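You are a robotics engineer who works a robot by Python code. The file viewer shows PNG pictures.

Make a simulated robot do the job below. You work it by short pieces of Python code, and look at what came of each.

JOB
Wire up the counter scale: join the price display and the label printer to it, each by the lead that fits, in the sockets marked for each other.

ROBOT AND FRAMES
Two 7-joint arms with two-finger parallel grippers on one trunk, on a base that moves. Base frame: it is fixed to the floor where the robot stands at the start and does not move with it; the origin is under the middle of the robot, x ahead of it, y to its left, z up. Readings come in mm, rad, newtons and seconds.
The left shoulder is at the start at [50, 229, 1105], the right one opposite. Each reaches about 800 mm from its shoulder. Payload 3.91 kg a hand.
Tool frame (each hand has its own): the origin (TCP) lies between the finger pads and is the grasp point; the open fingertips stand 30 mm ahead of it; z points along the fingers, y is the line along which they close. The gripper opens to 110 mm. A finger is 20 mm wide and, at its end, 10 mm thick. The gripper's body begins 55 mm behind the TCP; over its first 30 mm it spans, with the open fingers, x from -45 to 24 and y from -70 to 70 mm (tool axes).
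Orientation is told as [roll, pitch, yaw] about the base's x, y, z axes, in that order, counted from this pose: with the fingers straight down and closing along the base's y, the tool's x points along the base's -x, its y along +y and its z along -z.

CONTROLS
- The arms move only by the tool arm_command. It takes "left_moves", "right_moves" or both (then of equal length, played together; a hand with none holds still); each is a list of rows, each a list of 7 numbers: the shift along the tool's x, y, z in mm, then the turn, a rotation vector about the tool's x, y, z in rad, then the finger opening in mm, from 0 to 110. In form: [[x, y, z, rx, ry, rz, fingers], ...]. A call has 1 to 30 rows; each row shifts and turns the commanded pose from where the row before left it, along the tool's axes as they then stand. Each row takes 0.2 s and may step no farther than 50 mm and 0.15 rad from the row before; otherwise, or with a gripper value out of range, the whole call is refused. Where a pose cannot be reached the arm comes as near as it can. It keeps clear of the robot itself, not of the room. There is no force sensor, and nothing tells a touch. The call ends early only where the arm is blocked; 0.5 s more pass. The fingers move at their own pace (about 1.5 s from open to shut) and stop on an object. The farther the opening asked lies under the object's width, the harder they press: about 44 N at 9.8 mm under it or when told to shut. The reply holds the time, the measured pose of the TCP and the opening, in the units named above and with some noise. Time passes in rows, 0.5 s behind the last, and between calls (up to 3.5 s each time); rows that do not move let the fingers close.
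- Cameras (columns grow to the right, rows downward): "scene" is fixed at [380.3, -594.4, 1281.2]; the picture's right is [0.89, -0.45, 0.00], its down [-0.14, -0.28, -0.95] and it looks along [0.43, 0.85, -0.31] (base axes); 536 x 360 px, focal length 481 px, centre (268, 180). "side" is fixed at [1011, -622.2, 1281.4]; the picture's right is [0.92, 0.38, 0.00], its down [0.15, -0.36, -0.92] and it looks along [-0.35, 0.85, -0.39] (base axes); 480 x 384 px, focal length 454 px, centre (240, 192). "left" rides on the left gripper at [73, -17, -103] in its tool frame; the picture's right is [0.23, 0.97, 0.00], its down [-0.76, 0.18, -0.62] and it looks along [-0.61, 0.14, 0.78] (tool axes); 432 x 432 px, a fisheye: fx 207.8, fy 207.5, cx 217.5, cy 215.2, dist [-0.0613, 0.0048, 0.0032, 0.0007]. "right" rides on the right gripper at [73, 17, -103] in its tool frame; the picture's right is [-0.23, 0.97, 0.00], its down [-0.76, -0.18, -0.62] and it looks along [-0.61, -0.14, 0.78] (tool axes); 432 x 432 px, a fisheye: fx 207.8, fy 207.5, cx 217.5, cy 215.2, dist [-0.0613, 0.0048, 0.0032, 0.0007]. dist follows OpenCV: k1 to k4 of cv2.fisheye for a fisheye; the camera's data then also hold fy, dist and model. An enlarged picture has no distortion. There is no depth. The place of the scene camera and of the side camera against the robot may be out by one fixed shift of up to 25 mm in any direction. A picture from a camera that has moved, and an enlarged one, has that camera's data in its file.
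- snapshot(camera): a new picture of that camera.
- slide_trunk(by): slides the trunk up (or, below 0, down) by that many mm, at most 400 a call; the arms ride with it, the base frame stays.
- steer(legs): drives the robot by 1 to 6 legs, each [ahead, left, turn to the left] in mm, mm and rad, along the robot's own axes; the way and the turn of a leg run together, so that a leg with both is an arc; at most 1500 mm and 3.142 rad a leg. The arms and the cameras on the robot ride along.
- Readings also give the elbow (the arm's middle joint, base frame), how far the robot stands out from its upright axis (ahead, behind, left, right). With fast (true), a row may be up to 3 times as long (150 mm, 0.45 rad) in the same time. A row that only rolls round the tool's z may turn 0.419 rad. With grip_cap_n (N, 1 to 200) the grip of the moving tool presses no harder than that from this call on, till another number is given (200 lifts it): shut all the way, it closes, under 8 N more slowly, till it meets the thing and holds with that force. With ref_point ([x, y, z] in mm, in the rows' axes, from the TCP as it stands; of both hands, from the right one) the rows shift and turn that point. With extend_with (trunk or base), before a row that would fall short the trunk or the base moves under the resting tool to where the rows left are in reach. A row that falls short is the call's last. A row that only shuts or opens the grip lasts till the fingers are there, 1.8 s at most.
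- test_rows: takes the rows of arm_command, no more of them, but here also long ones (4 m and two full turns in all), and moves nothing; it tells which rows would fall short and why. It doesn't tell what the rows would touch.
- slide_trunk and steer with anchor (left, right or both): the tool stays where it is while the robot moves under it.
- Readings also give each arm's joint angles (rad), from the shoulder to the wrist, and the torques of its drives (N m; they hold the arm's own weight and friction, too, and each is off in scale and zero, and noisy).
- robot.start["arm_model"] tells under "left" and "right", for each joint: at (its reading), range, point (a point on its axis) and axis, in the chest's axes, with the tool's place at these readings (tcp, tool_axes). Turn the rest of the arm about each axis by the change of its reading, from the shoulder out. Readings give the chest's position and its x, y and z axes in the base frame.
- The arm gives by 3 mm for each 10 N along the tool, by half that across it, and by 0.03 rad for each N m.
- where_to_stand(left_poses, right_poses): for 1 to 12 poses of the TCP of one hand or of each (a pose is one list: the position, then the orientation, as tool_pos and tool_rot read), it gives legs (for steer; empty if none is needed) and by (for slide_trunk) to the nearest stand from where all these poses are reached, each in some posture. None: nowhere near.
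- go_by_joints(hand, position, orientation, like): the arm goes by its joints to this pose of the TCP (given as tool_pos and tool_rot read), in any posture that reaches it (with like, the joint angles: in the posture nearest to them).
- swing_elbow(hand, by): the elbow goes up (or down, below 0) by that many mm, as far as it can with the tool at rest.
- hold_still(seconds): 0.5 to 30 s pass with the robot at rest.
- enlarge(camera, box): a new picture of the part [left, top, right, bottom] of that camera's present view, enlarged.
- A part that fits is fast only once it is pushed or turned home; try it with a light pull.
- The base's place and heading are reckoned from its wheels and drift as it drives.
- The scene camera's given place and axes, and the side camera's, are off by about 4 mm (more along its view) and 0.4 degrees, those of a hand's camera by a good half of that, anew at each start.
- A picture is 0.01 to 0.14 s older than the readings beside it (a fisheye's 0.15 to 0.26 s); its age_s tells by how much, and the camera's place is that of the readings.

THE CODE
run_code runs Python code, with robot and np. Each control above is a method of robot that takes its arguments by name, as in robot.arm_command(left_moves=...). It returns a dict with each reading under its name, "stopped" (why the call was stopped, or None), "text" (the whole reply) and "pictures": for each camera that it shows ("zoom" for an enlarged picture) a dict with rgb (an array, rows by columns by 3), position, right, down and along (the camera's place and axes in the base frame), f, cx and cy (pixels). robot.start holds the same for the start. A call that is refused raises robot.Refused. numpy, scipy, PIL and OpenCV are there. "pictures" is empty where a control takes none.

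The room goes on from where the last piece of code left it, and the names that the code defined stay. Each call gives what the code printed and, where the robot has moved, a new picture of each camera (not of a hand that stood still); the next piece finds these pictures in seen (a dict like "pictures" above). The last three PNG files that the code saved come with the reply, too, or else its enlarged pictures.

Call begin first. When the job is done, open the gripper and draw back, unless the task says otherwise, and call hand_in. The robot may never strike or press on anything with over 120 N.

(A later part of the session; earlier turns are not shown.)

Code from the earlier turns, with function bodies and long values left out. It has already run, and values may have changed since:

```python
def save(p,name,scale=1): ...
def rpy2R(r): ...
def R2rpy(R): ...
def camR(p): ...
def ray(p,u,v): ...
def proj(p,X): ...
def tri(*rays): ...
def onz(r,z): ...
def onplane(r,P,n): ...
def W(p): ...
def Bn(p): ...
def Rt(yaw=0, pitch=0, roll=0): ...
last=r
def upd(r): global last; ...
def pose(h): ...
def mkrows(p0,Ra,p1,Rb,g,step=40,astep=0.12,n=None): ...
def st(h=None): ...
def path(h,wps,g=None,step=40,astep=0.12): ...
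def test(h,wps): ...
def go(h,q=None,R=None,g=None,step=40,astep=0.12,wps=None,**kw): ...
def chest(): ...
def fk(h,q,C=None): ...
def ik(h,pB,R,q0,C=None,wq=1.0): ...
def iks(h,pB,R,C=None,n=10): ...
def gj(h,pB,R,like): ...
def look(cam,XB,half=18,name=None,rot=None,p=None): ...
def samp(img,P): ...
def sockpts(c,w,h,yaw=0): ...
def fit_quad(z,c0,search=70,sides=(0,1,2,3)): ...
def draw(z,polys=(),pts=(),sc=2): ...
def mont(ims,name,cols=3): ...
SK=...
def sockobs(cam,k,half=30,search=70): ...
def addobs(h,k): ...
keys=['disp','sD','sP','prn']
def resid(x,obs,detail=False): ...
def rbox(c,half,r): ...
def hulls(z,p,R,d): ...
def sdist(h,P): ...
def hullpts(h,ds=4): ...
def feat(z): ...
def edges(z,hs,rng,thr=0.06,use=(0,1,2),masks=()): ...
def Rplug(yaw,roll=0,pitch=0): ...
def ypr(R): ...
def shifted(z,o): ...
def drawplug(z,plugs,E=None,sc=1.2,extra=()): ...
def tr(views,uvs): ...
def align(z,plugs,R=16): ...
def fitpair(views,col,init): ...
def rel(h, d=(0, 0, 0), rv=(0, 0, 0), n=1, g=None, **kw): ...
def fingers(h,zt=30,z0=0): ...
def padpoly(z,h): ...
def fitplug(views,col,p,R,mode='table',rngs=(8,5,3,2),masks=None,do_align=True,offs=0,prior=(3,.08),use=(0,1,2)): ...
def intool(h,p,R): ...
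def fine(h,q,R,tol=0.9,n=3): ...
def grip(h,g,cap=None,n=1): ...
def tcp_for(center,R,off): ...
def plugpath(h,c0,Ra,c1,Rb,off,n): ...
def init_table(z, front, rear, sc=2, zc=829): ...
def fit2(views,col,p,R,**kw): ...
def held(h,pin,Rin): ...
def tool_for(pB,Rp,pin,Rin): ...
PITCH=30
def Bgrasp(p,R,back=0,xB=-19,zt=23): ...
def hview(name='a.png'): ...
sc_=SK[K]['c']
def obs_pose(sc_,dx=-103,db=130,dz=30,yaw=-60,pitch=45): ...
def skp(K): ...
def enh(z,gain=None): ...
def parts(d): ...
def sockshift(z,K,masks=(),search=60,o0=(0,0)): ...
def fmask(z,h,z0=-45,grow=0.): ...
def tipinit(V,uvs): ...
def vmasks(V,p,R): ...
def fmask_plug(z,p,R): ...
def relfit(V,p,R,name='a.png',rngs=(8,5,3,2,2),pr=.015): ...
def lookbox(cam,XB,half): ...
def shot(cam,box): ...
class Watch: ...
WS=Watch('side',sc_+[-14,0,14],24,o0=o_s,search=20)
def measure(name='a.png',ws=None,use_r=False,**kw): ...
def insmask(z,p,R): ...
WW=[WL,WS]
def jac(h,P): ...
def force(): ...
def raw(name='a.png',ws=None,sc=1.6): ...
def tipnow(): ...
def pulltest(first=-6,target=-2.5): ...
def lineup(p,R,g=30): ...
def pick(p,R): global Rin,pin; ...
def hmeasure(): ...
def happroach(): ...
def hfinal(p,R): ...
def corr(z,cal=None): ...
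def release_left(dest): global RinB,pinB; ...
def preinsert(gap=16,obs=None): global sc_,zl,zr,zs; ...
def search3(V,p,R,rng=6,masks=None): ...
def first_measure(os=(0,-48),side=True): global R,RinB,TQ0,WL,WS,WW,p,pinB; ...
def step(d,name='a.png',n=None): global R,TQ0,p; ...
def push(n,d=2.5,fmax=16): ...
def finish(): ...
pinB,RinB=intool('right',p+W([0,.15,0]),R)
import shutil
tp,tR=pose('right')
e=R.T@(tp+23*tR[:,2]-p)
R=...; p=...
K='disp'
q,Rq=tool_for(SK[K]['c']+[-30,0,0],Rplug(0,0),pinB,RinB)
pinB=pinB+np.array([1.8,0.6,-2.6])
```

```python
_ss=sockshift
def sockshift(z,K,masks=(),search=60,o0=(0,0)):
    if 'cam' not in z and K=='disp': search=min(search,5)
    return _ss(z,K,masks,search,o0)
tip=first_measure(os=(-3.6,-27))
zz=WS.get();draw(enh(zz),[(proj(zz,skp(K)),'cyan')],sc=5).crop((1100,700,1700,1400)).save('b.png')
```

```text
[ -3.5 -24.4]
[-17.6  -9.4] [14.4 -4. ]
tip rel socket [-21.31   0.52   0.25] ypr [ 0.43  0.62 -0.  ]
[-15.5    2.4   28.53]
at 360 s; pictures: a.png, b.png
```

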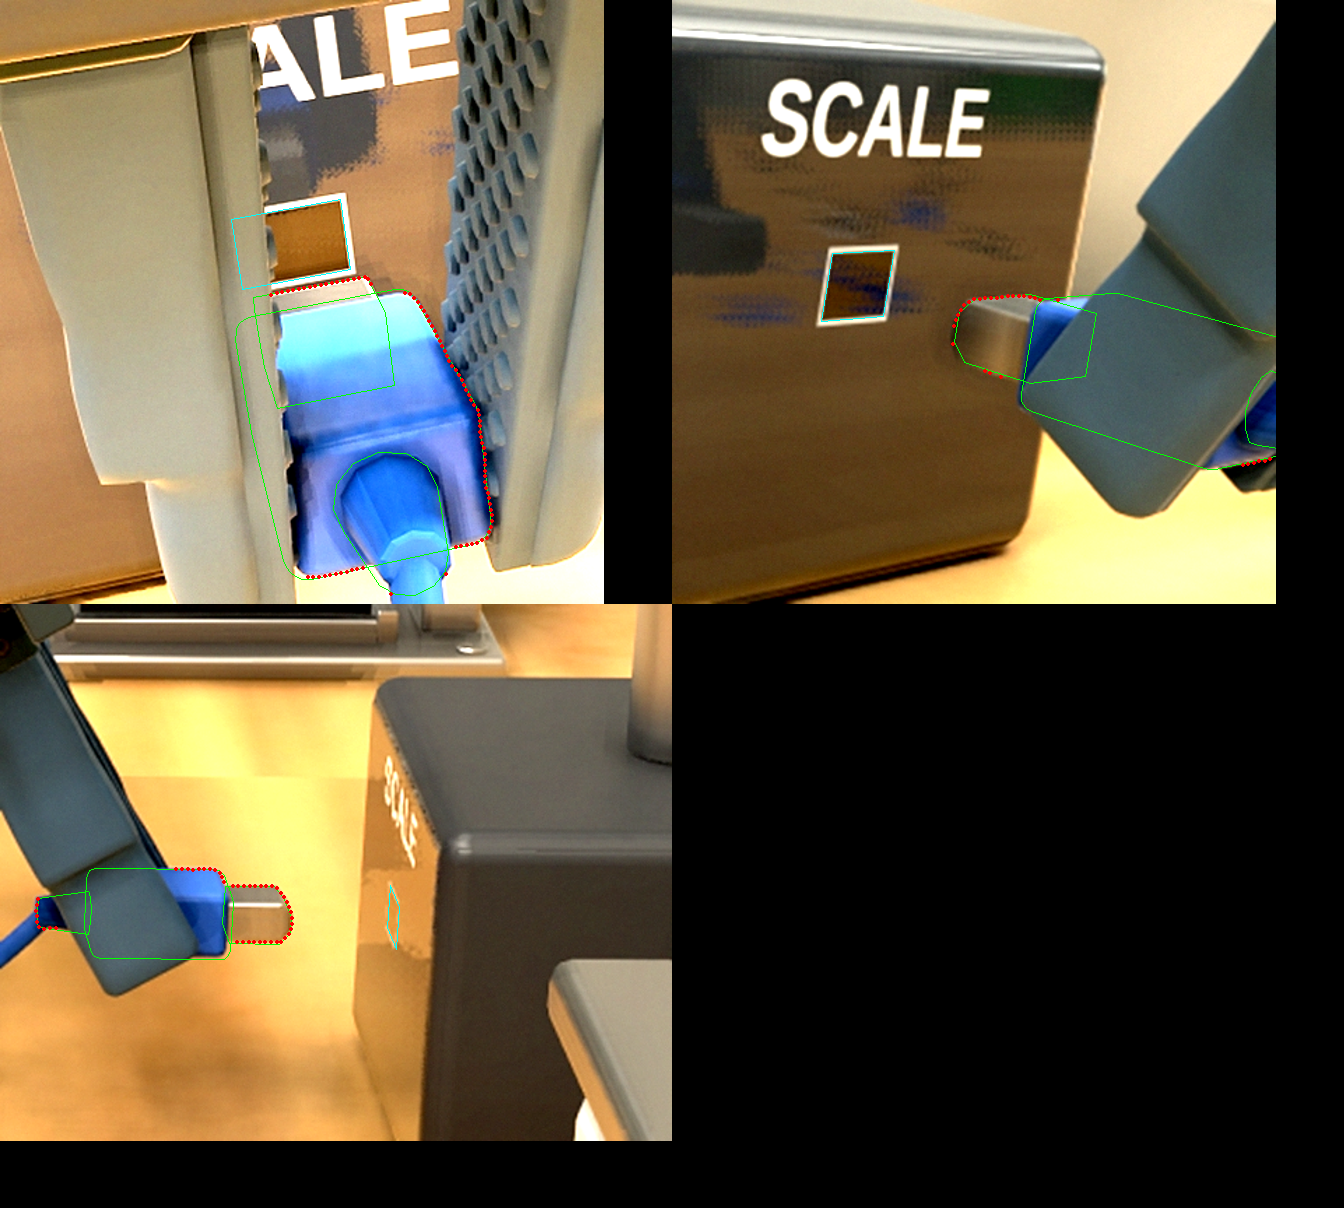

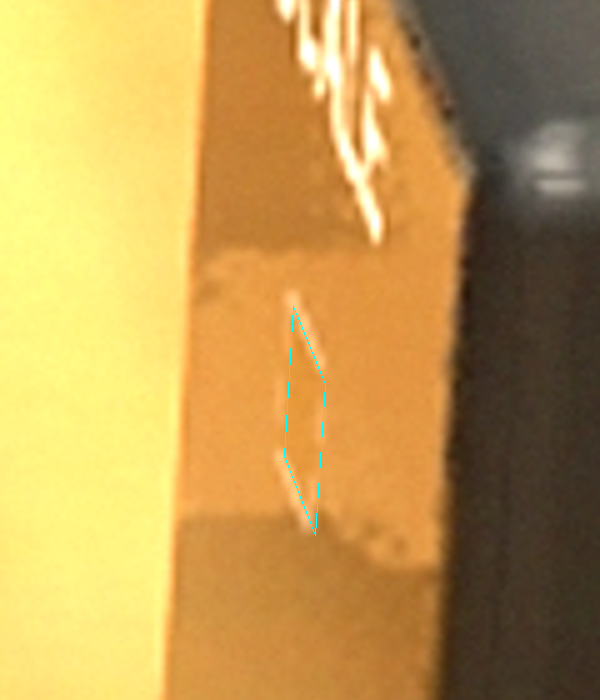

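```python
WS.ref=shifted(WS.ref,(-0.5,-1.2))
R=Rplug(0.3,0,0.2)
tip=step((16,-.4,-.2))
def rcheck(name='b.png'):
    z=corr(look('right',sc_+[-4,0,0],16));c=proj(z,skp(K))
    draw(enh(z),[],sc=2).save(name);return z
zc=rcheck()
```

```text
shift [(array([-0.26, -0.13]), 0.99), (array([-0.  , -0.05]), 0.98)] pred [-5.3   0.1   0.14]
tip rel socket [-4.54  0.87 -0.02] ypr [ 0.1   0.05 -0.1 ] F [ 0.36 -0.03 -0.62]
at 362 s; pictures: scene, right, side, a.png, b.png
```

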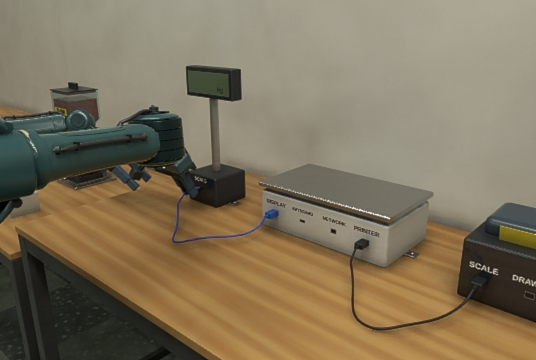

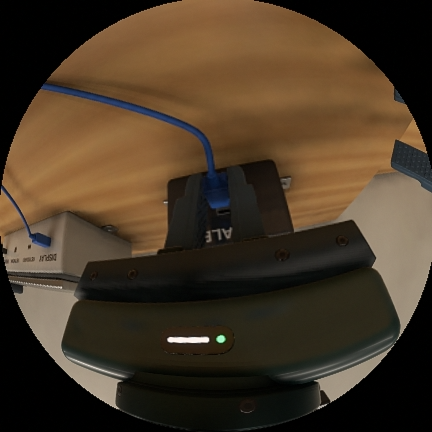

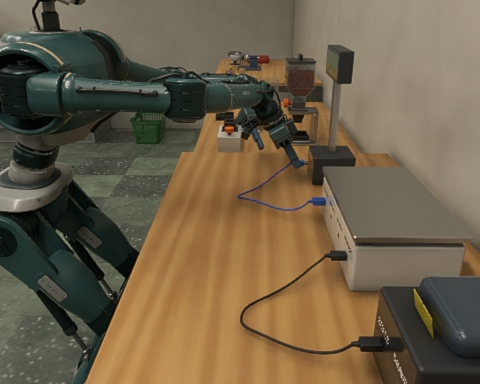

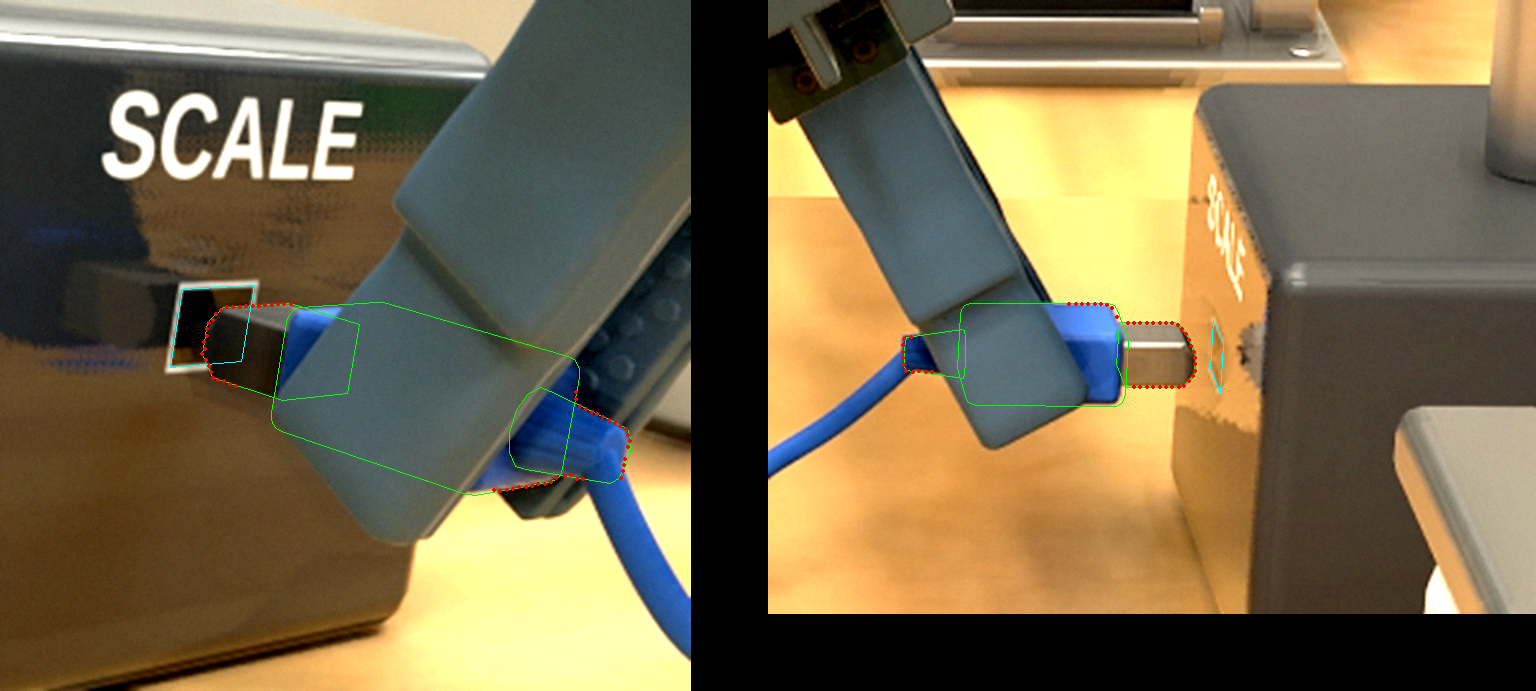

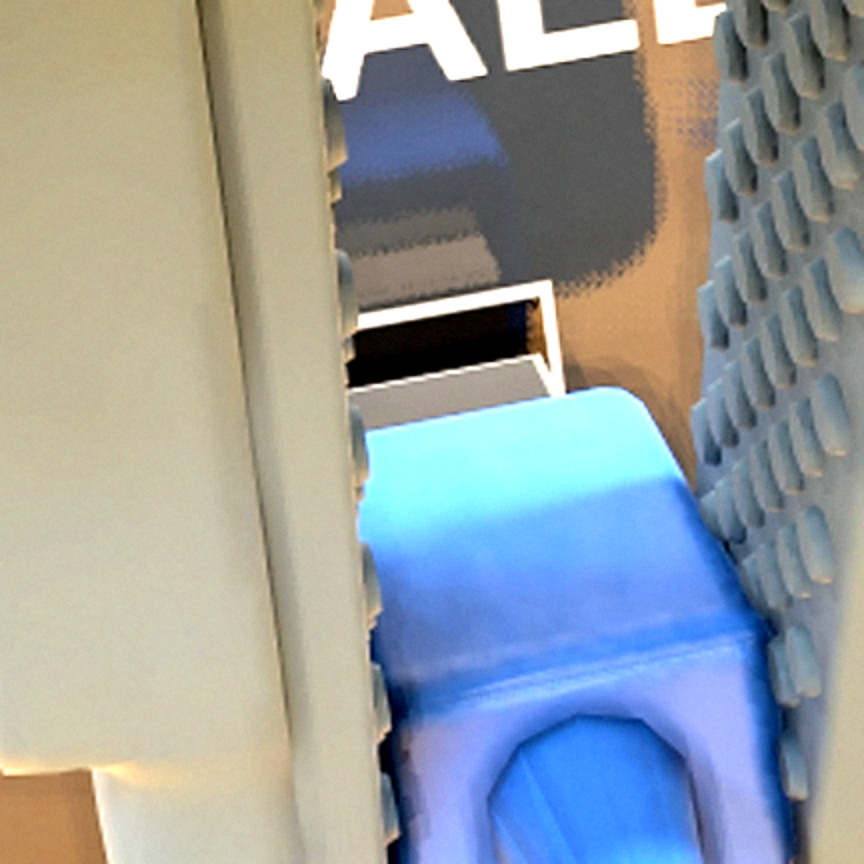

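```python
tip=step((2.5,-.8,0));zc=rcheck()
```

```text
shift [(array([-0.25, -0.16]), 0.99), (array([ 0.  , -0.05]), 0.97)] pred [-2.04  0.07 -0.02]
tip rel socket [-2.23  0.08  0.04] ypr [-0.1   0.02 -0.19] F [-0.08  0.08 -0.25]
at 363 s; pictures: scene, side, a.png, b.png
```

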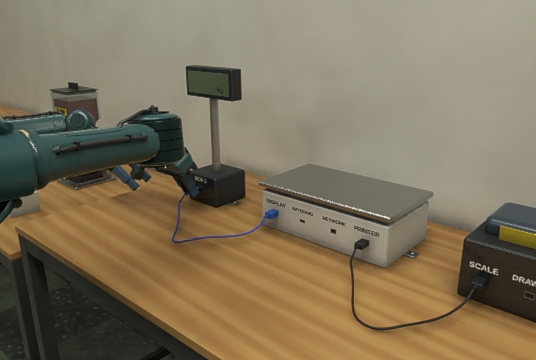

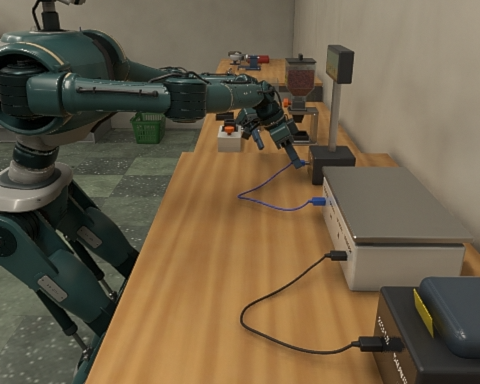

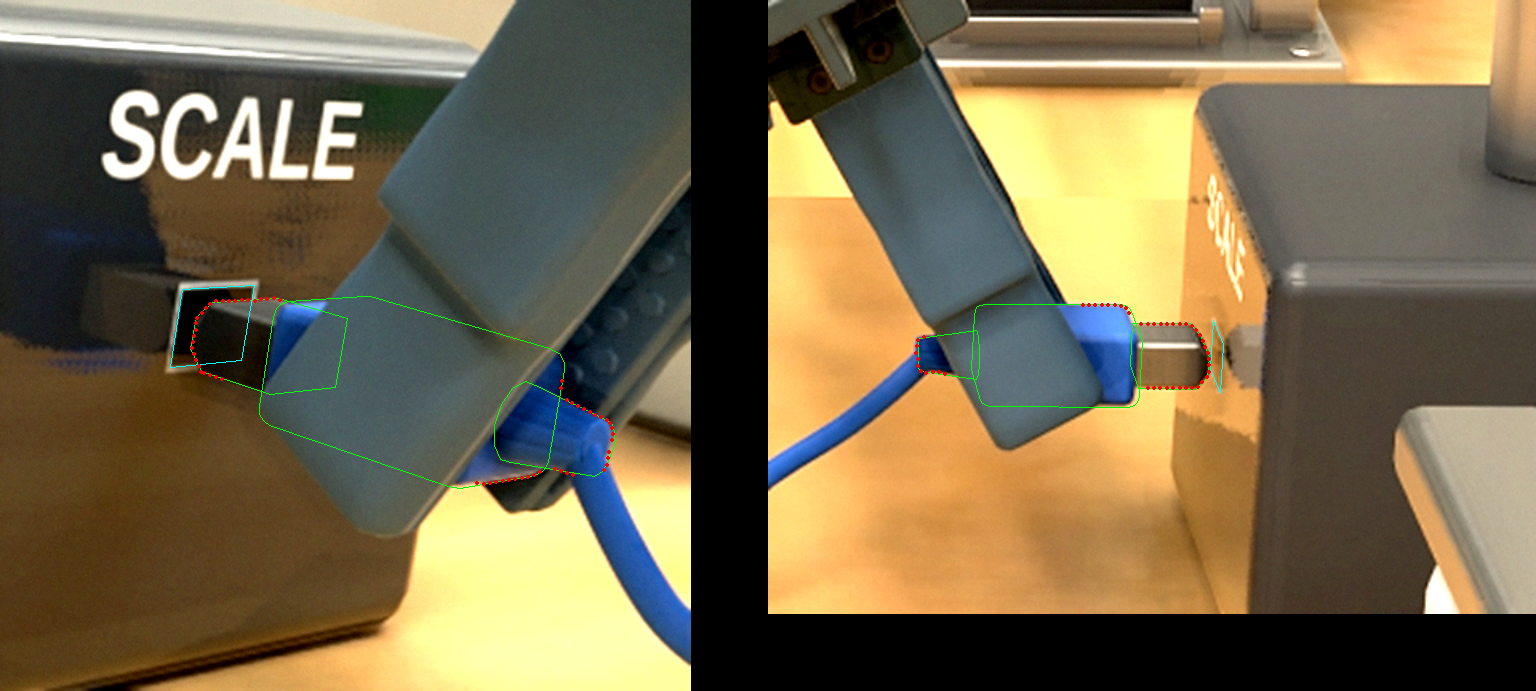

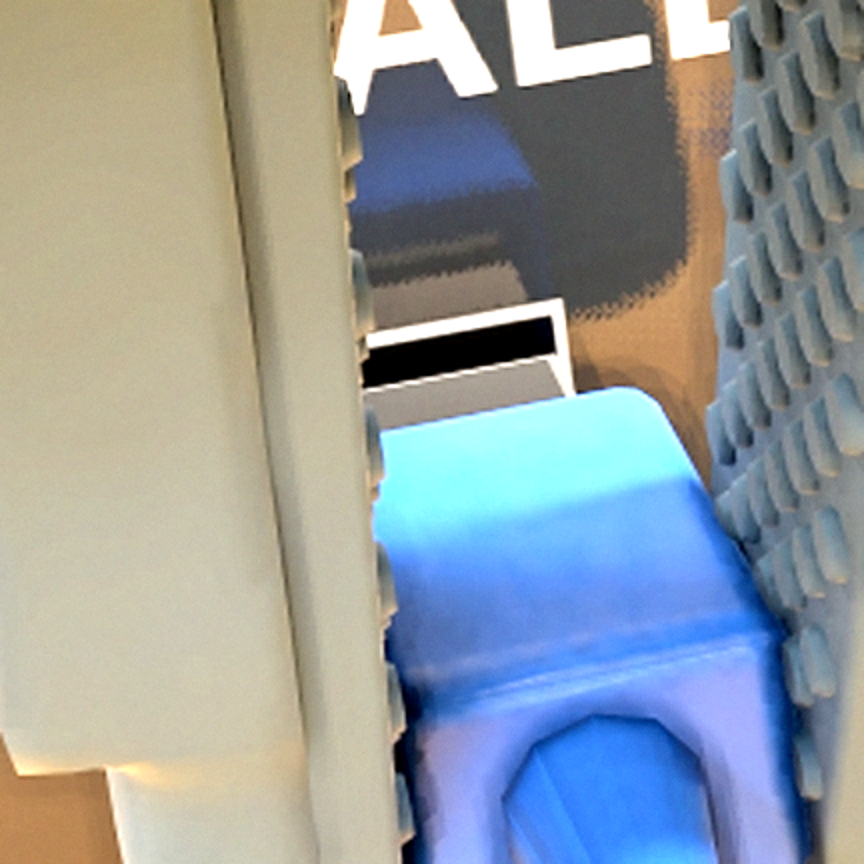

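```python
rel('right',(2,0,0),n=2);TQ0=np.array(last['right_joint torques']);push(9,fmax=18)
```

```text
0 [1.83 0.2  0.35] F [ 0.58  0.23 -0.37]
1 [ 4.08  1.28 -0.55] F [ 3.96  0.02 -0.09]
2 [ 5.49  1.17 -0.33] F [ 4.77  0.28 -1.53]
3 [6.75 0.61 0.79] F [ 6.33  0.51 -1.73]
4 [8.62 1.17 1.26] F [10.52  1.17 -2.19]
5 [10.68  1.98  0.8 ] F [10.17  1.47 -1.78]
6 [12.54 -0.5   0.59] F [12.43  1.86 -0.68]
7 [12.6  -0.37  0.64] F [16.91  2.65 -0.37]
8 [12.55 -0.3   0.54] F [23.9   3.82 -0.91]
at 370 s; pictures: scene, right, side, a.png
```

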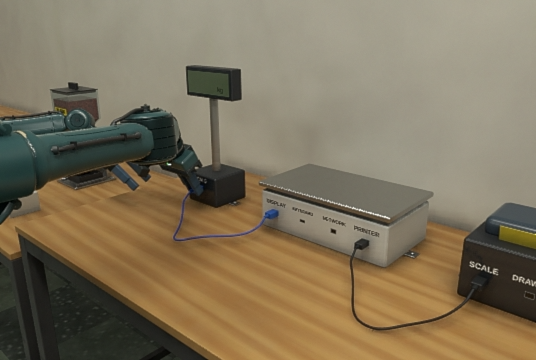

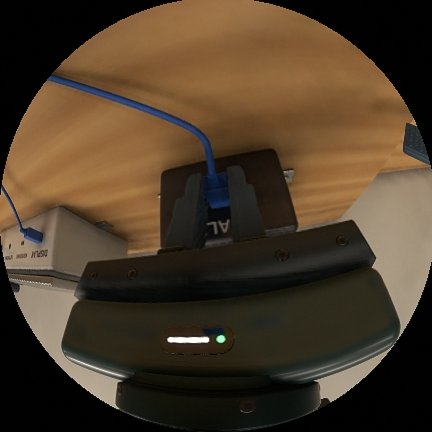

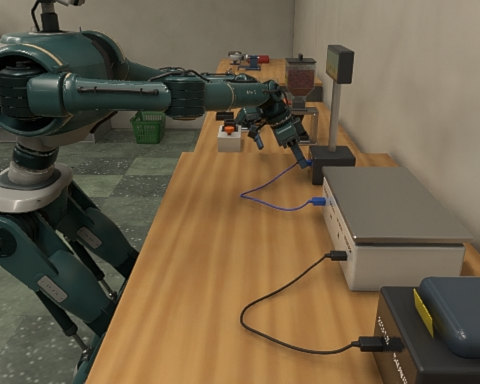

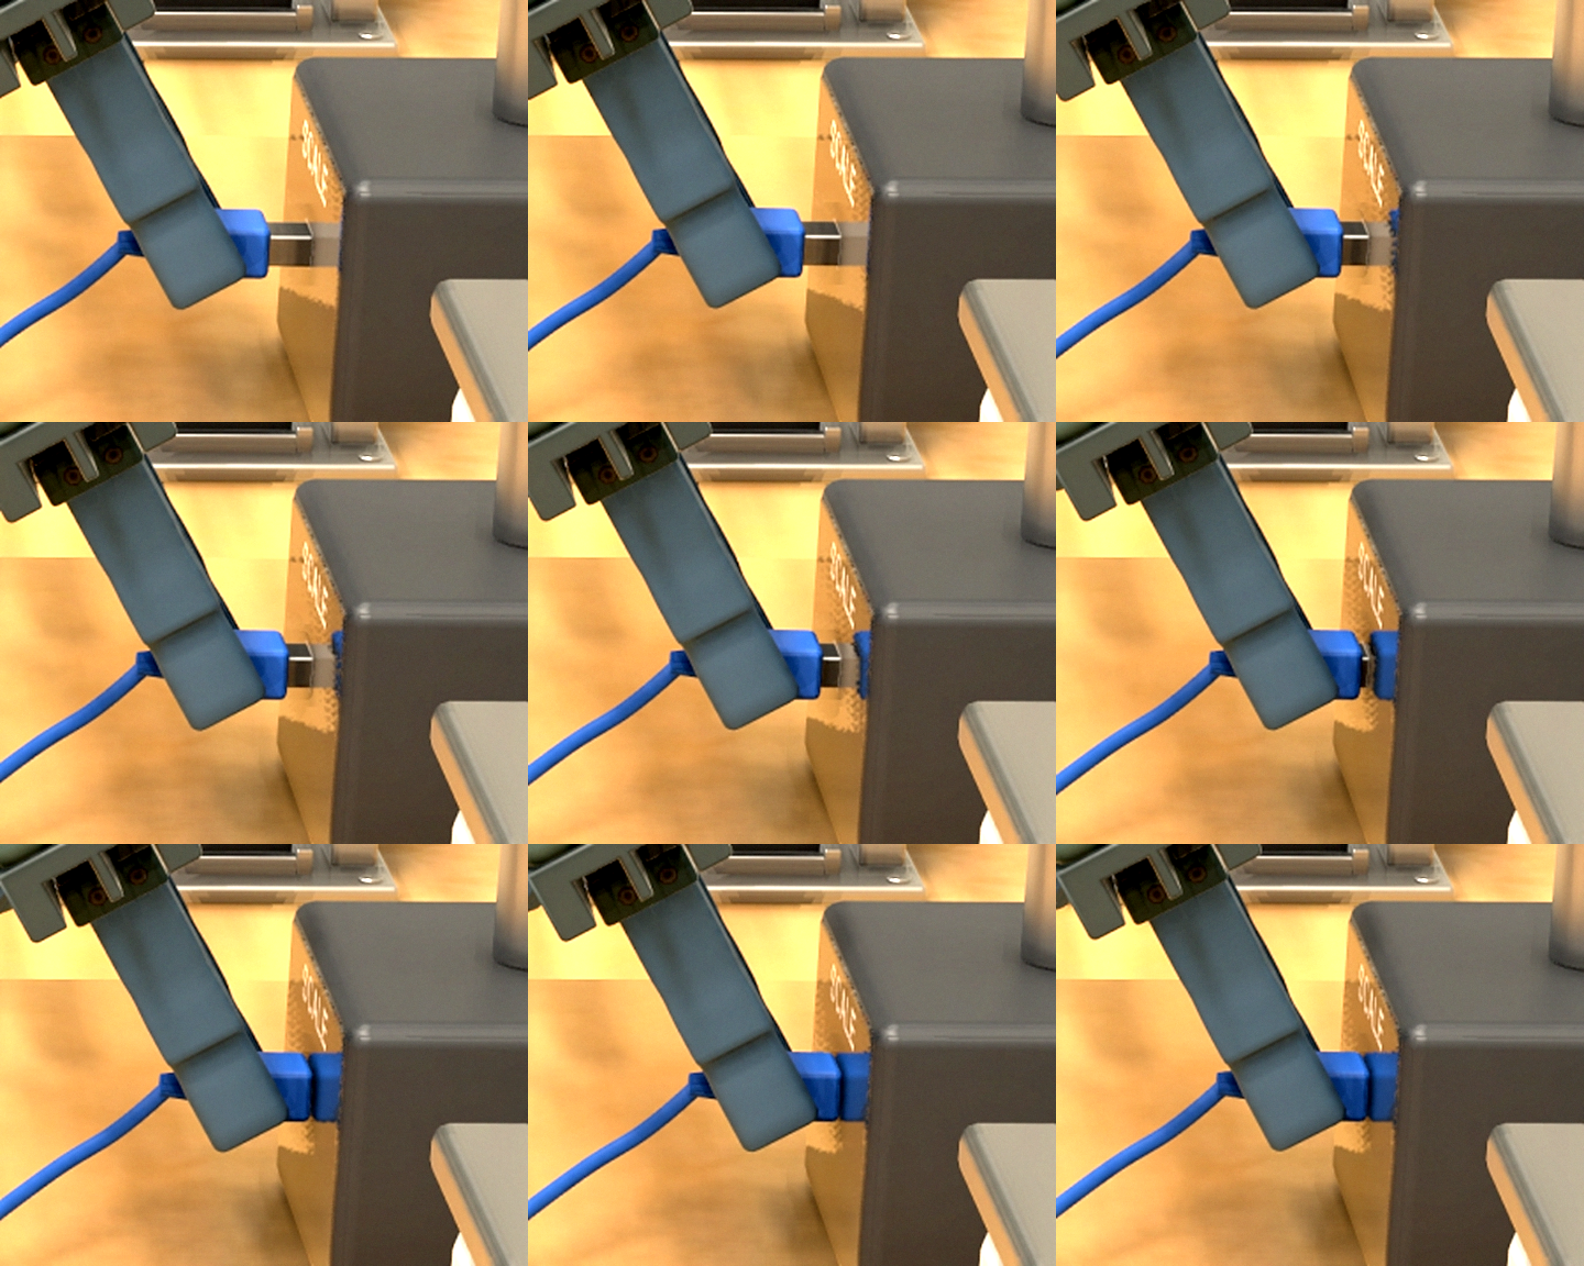

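```python
ims=[draw(enh(WS.get()),sc=1.2)]
tot=pulltest(-6,-2.0);upd(robot.hold_still(seconds=.5));print('pull',force())
ims.append(draw(enh(WS.get()),sc=1.2))
rel('right',(8.5,0,0),n=4);print(force());rel('right',(-6,0,0),n=3);print(force())
grip('right',34,None,2);print(last['right_grip_width'])
tp,tR=pose('right');go('right',Bn(tp-45*tR[:,2]),tR,step=10)
ims+=[draw(enh(w.get()),sc=1.3) for w in WW];mont(ims,'a.png',2)
```

```text
[12.58 -0.36  0.69] [10.76  2.09  0.5 ]
-7 [12.54 -0.43  0.5 ] [6.85 1.18 0.88]
-8 [12.54 -0.39  0.6 ] [3.44 0.68 0.96]
-9 [12.51 -0.41  0.64] [ 2.52 -1.03  1.08]
-10 [12.5  -0.35  0.62] [-3.11 -2.78  5.29]
pull [-1.54 -2.47  4.37]
[17.03  1.89  2.59]
[ 5.54 -0.43  2.58]
34.0
at 378 s; pictures: scene, right, side, a.png
```

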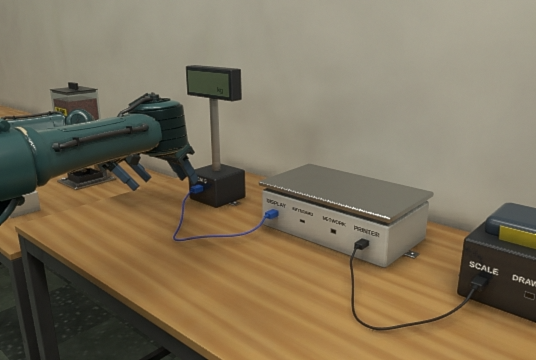

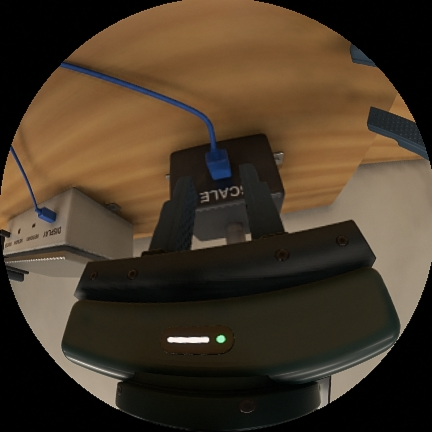

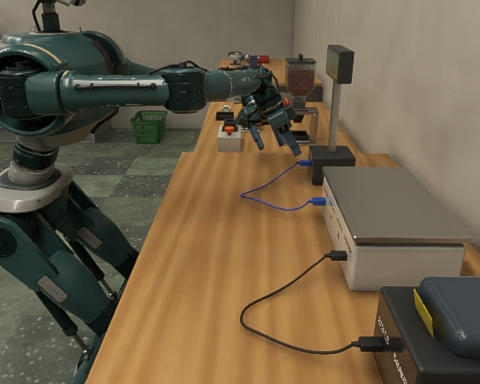

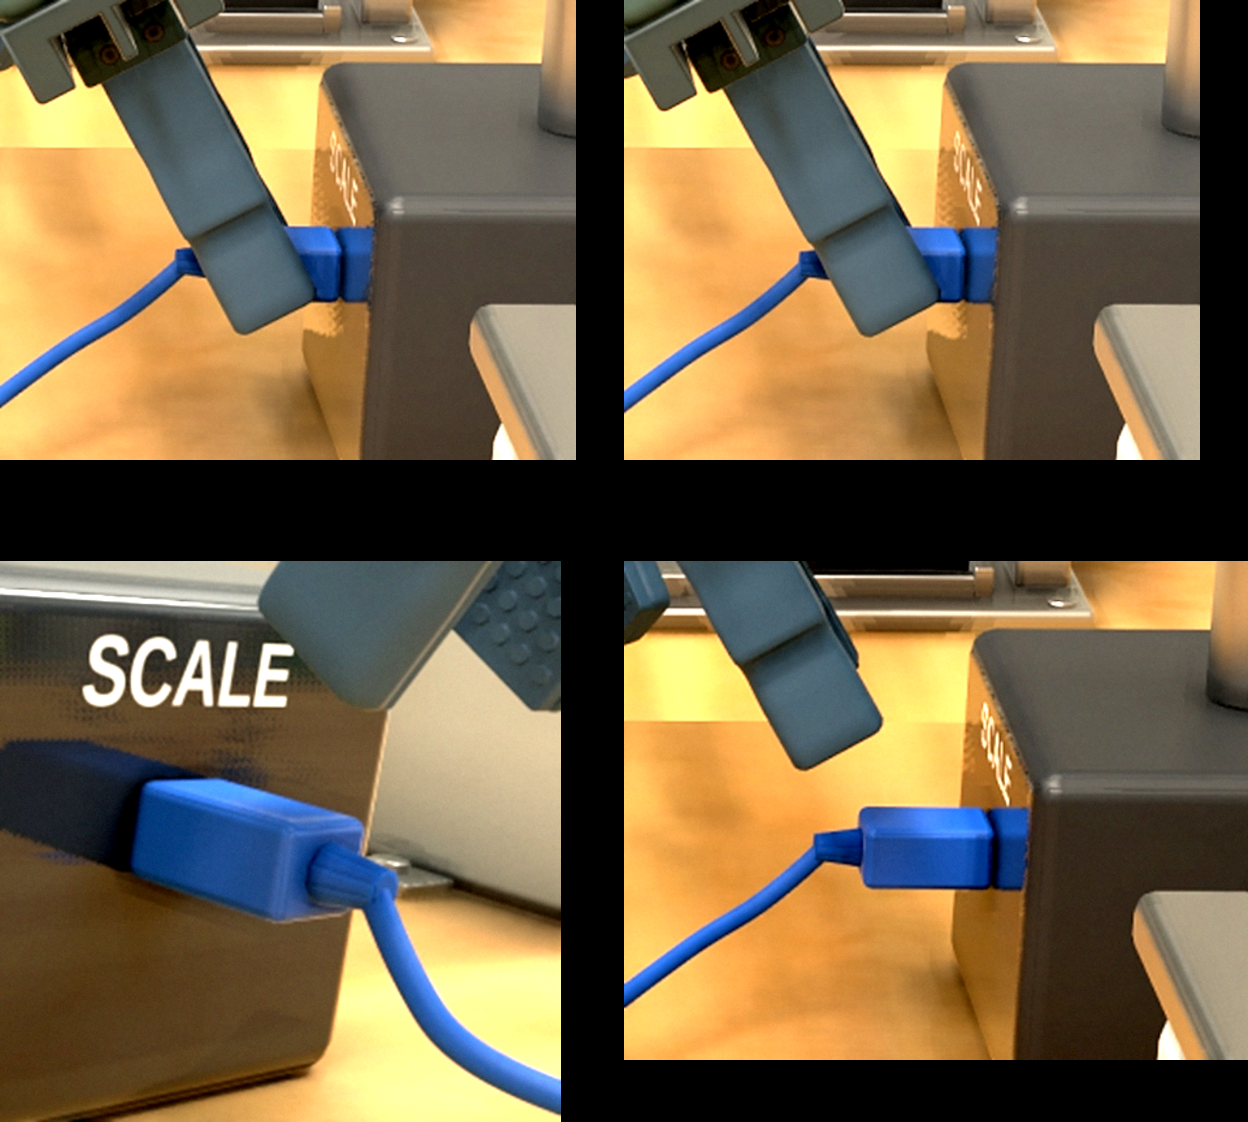

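```python
go('left',wps=[([740,400,970],Rt(-40,35)),([620,440,1060],Rt(0,15))],g=110)
go('right',wps=[([720,120,1000],Rt(0,25)),([620,-60,1060],Rt(0,15))],g=60);grip('right',110,None,2)
upd(robot.hold_still(seconds=8));st()
ims=[]
for k in keys: ims.append(draw(enh(look('side',SK[k]['c']+[-14,0,16],18)),sc=1.5))
mont(ims,'a.png',2)
ims=[]
for k in keys: ims.append(draw(look('scene',SK[k]['c']+[-10,0,22],26),sc=1.3))
mont(ims,'b.png',2)
```

```text
left B [ 621.11  442.04 1060.4 ] z [ 0.26  0.   -0.97] y [0. 1. 0.] grip 109.9 elbow [ 425.61  667.18 1111.5 ] q [ 1.5   1.14 -1.    2.16  1.6  -1.87  0.98]
right B [ 619.45  -58.   1062.6 ] z [ 0.25  0.   -0.97] y [-0.  1.  0.] grip 109.7 elbow [ 451.94 -319.67 1161.3 ] q [ 1.84  1.02 -1.39  2.17  1.69 -1.73  1.15]
at 393 s; pictures: scene, right, left, side, a.png, b.png
```

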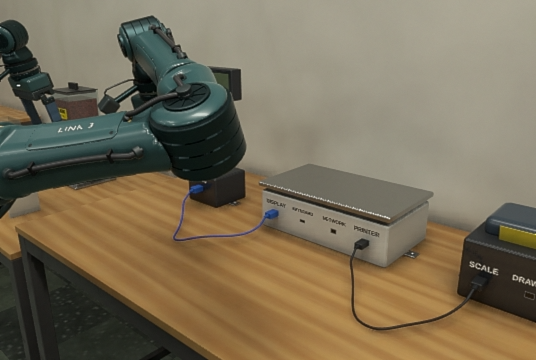

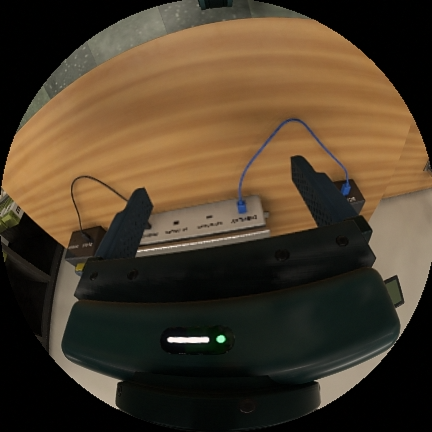

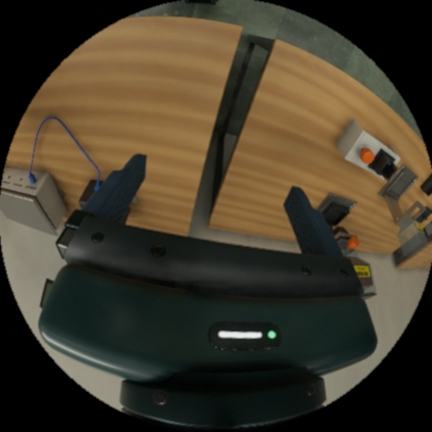

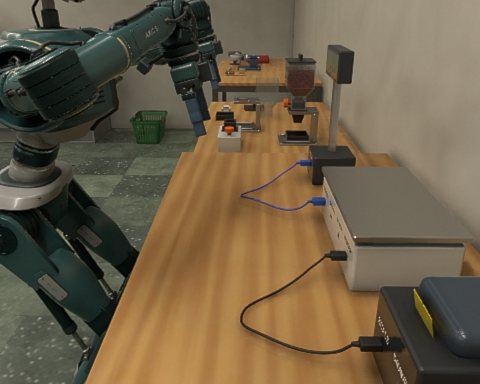

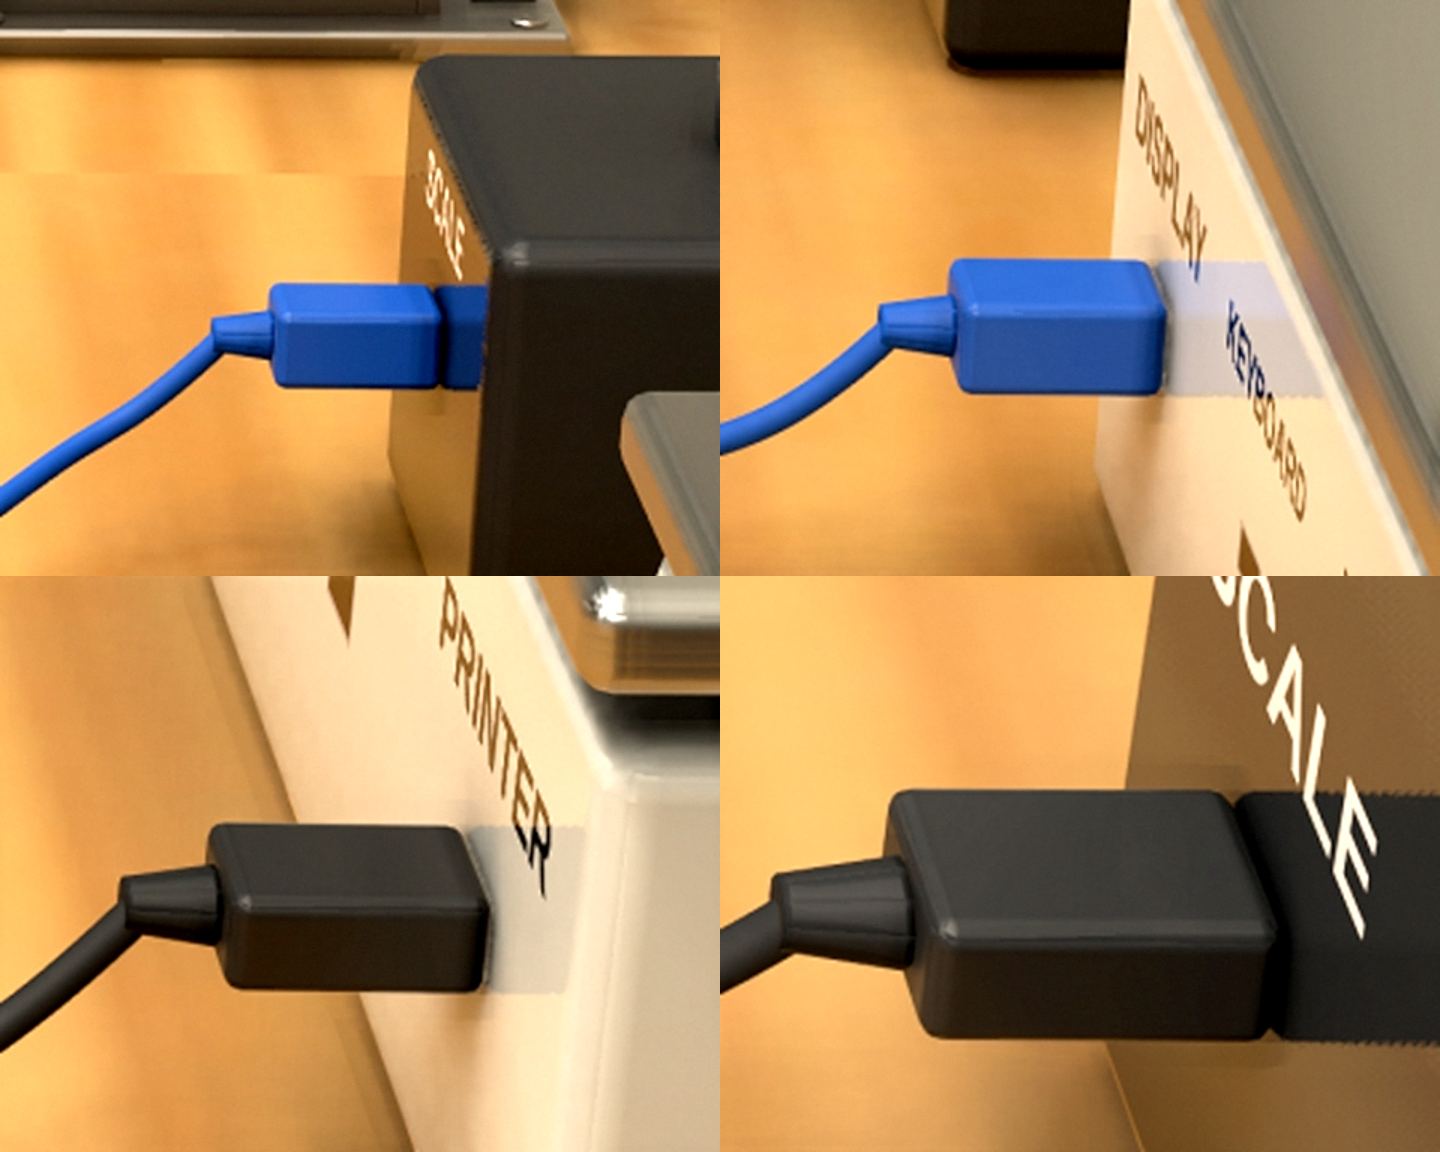

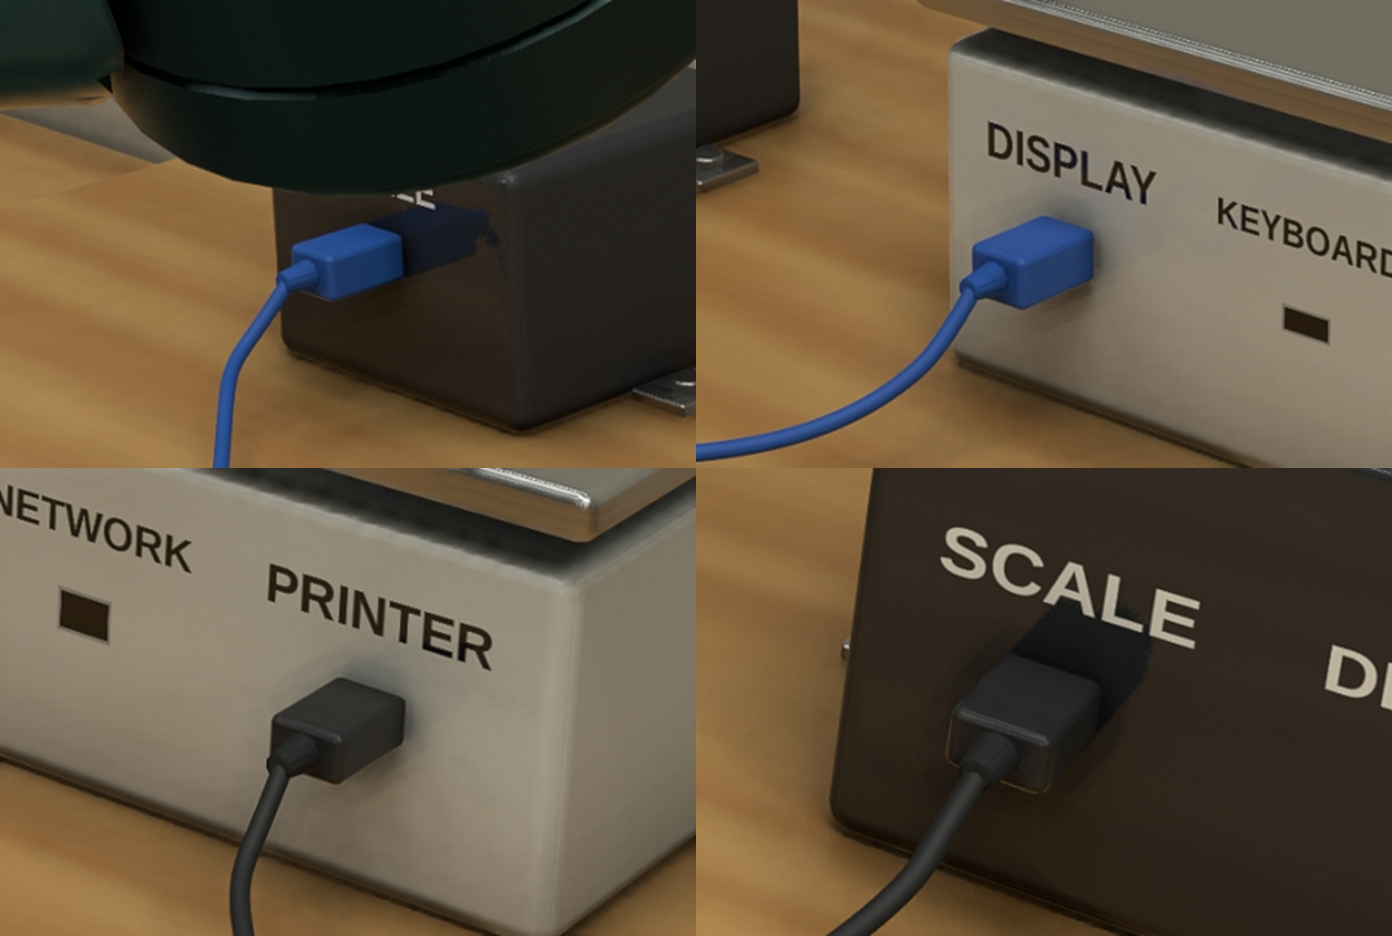

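Request:
hand_in()

```text
Handed in.
```

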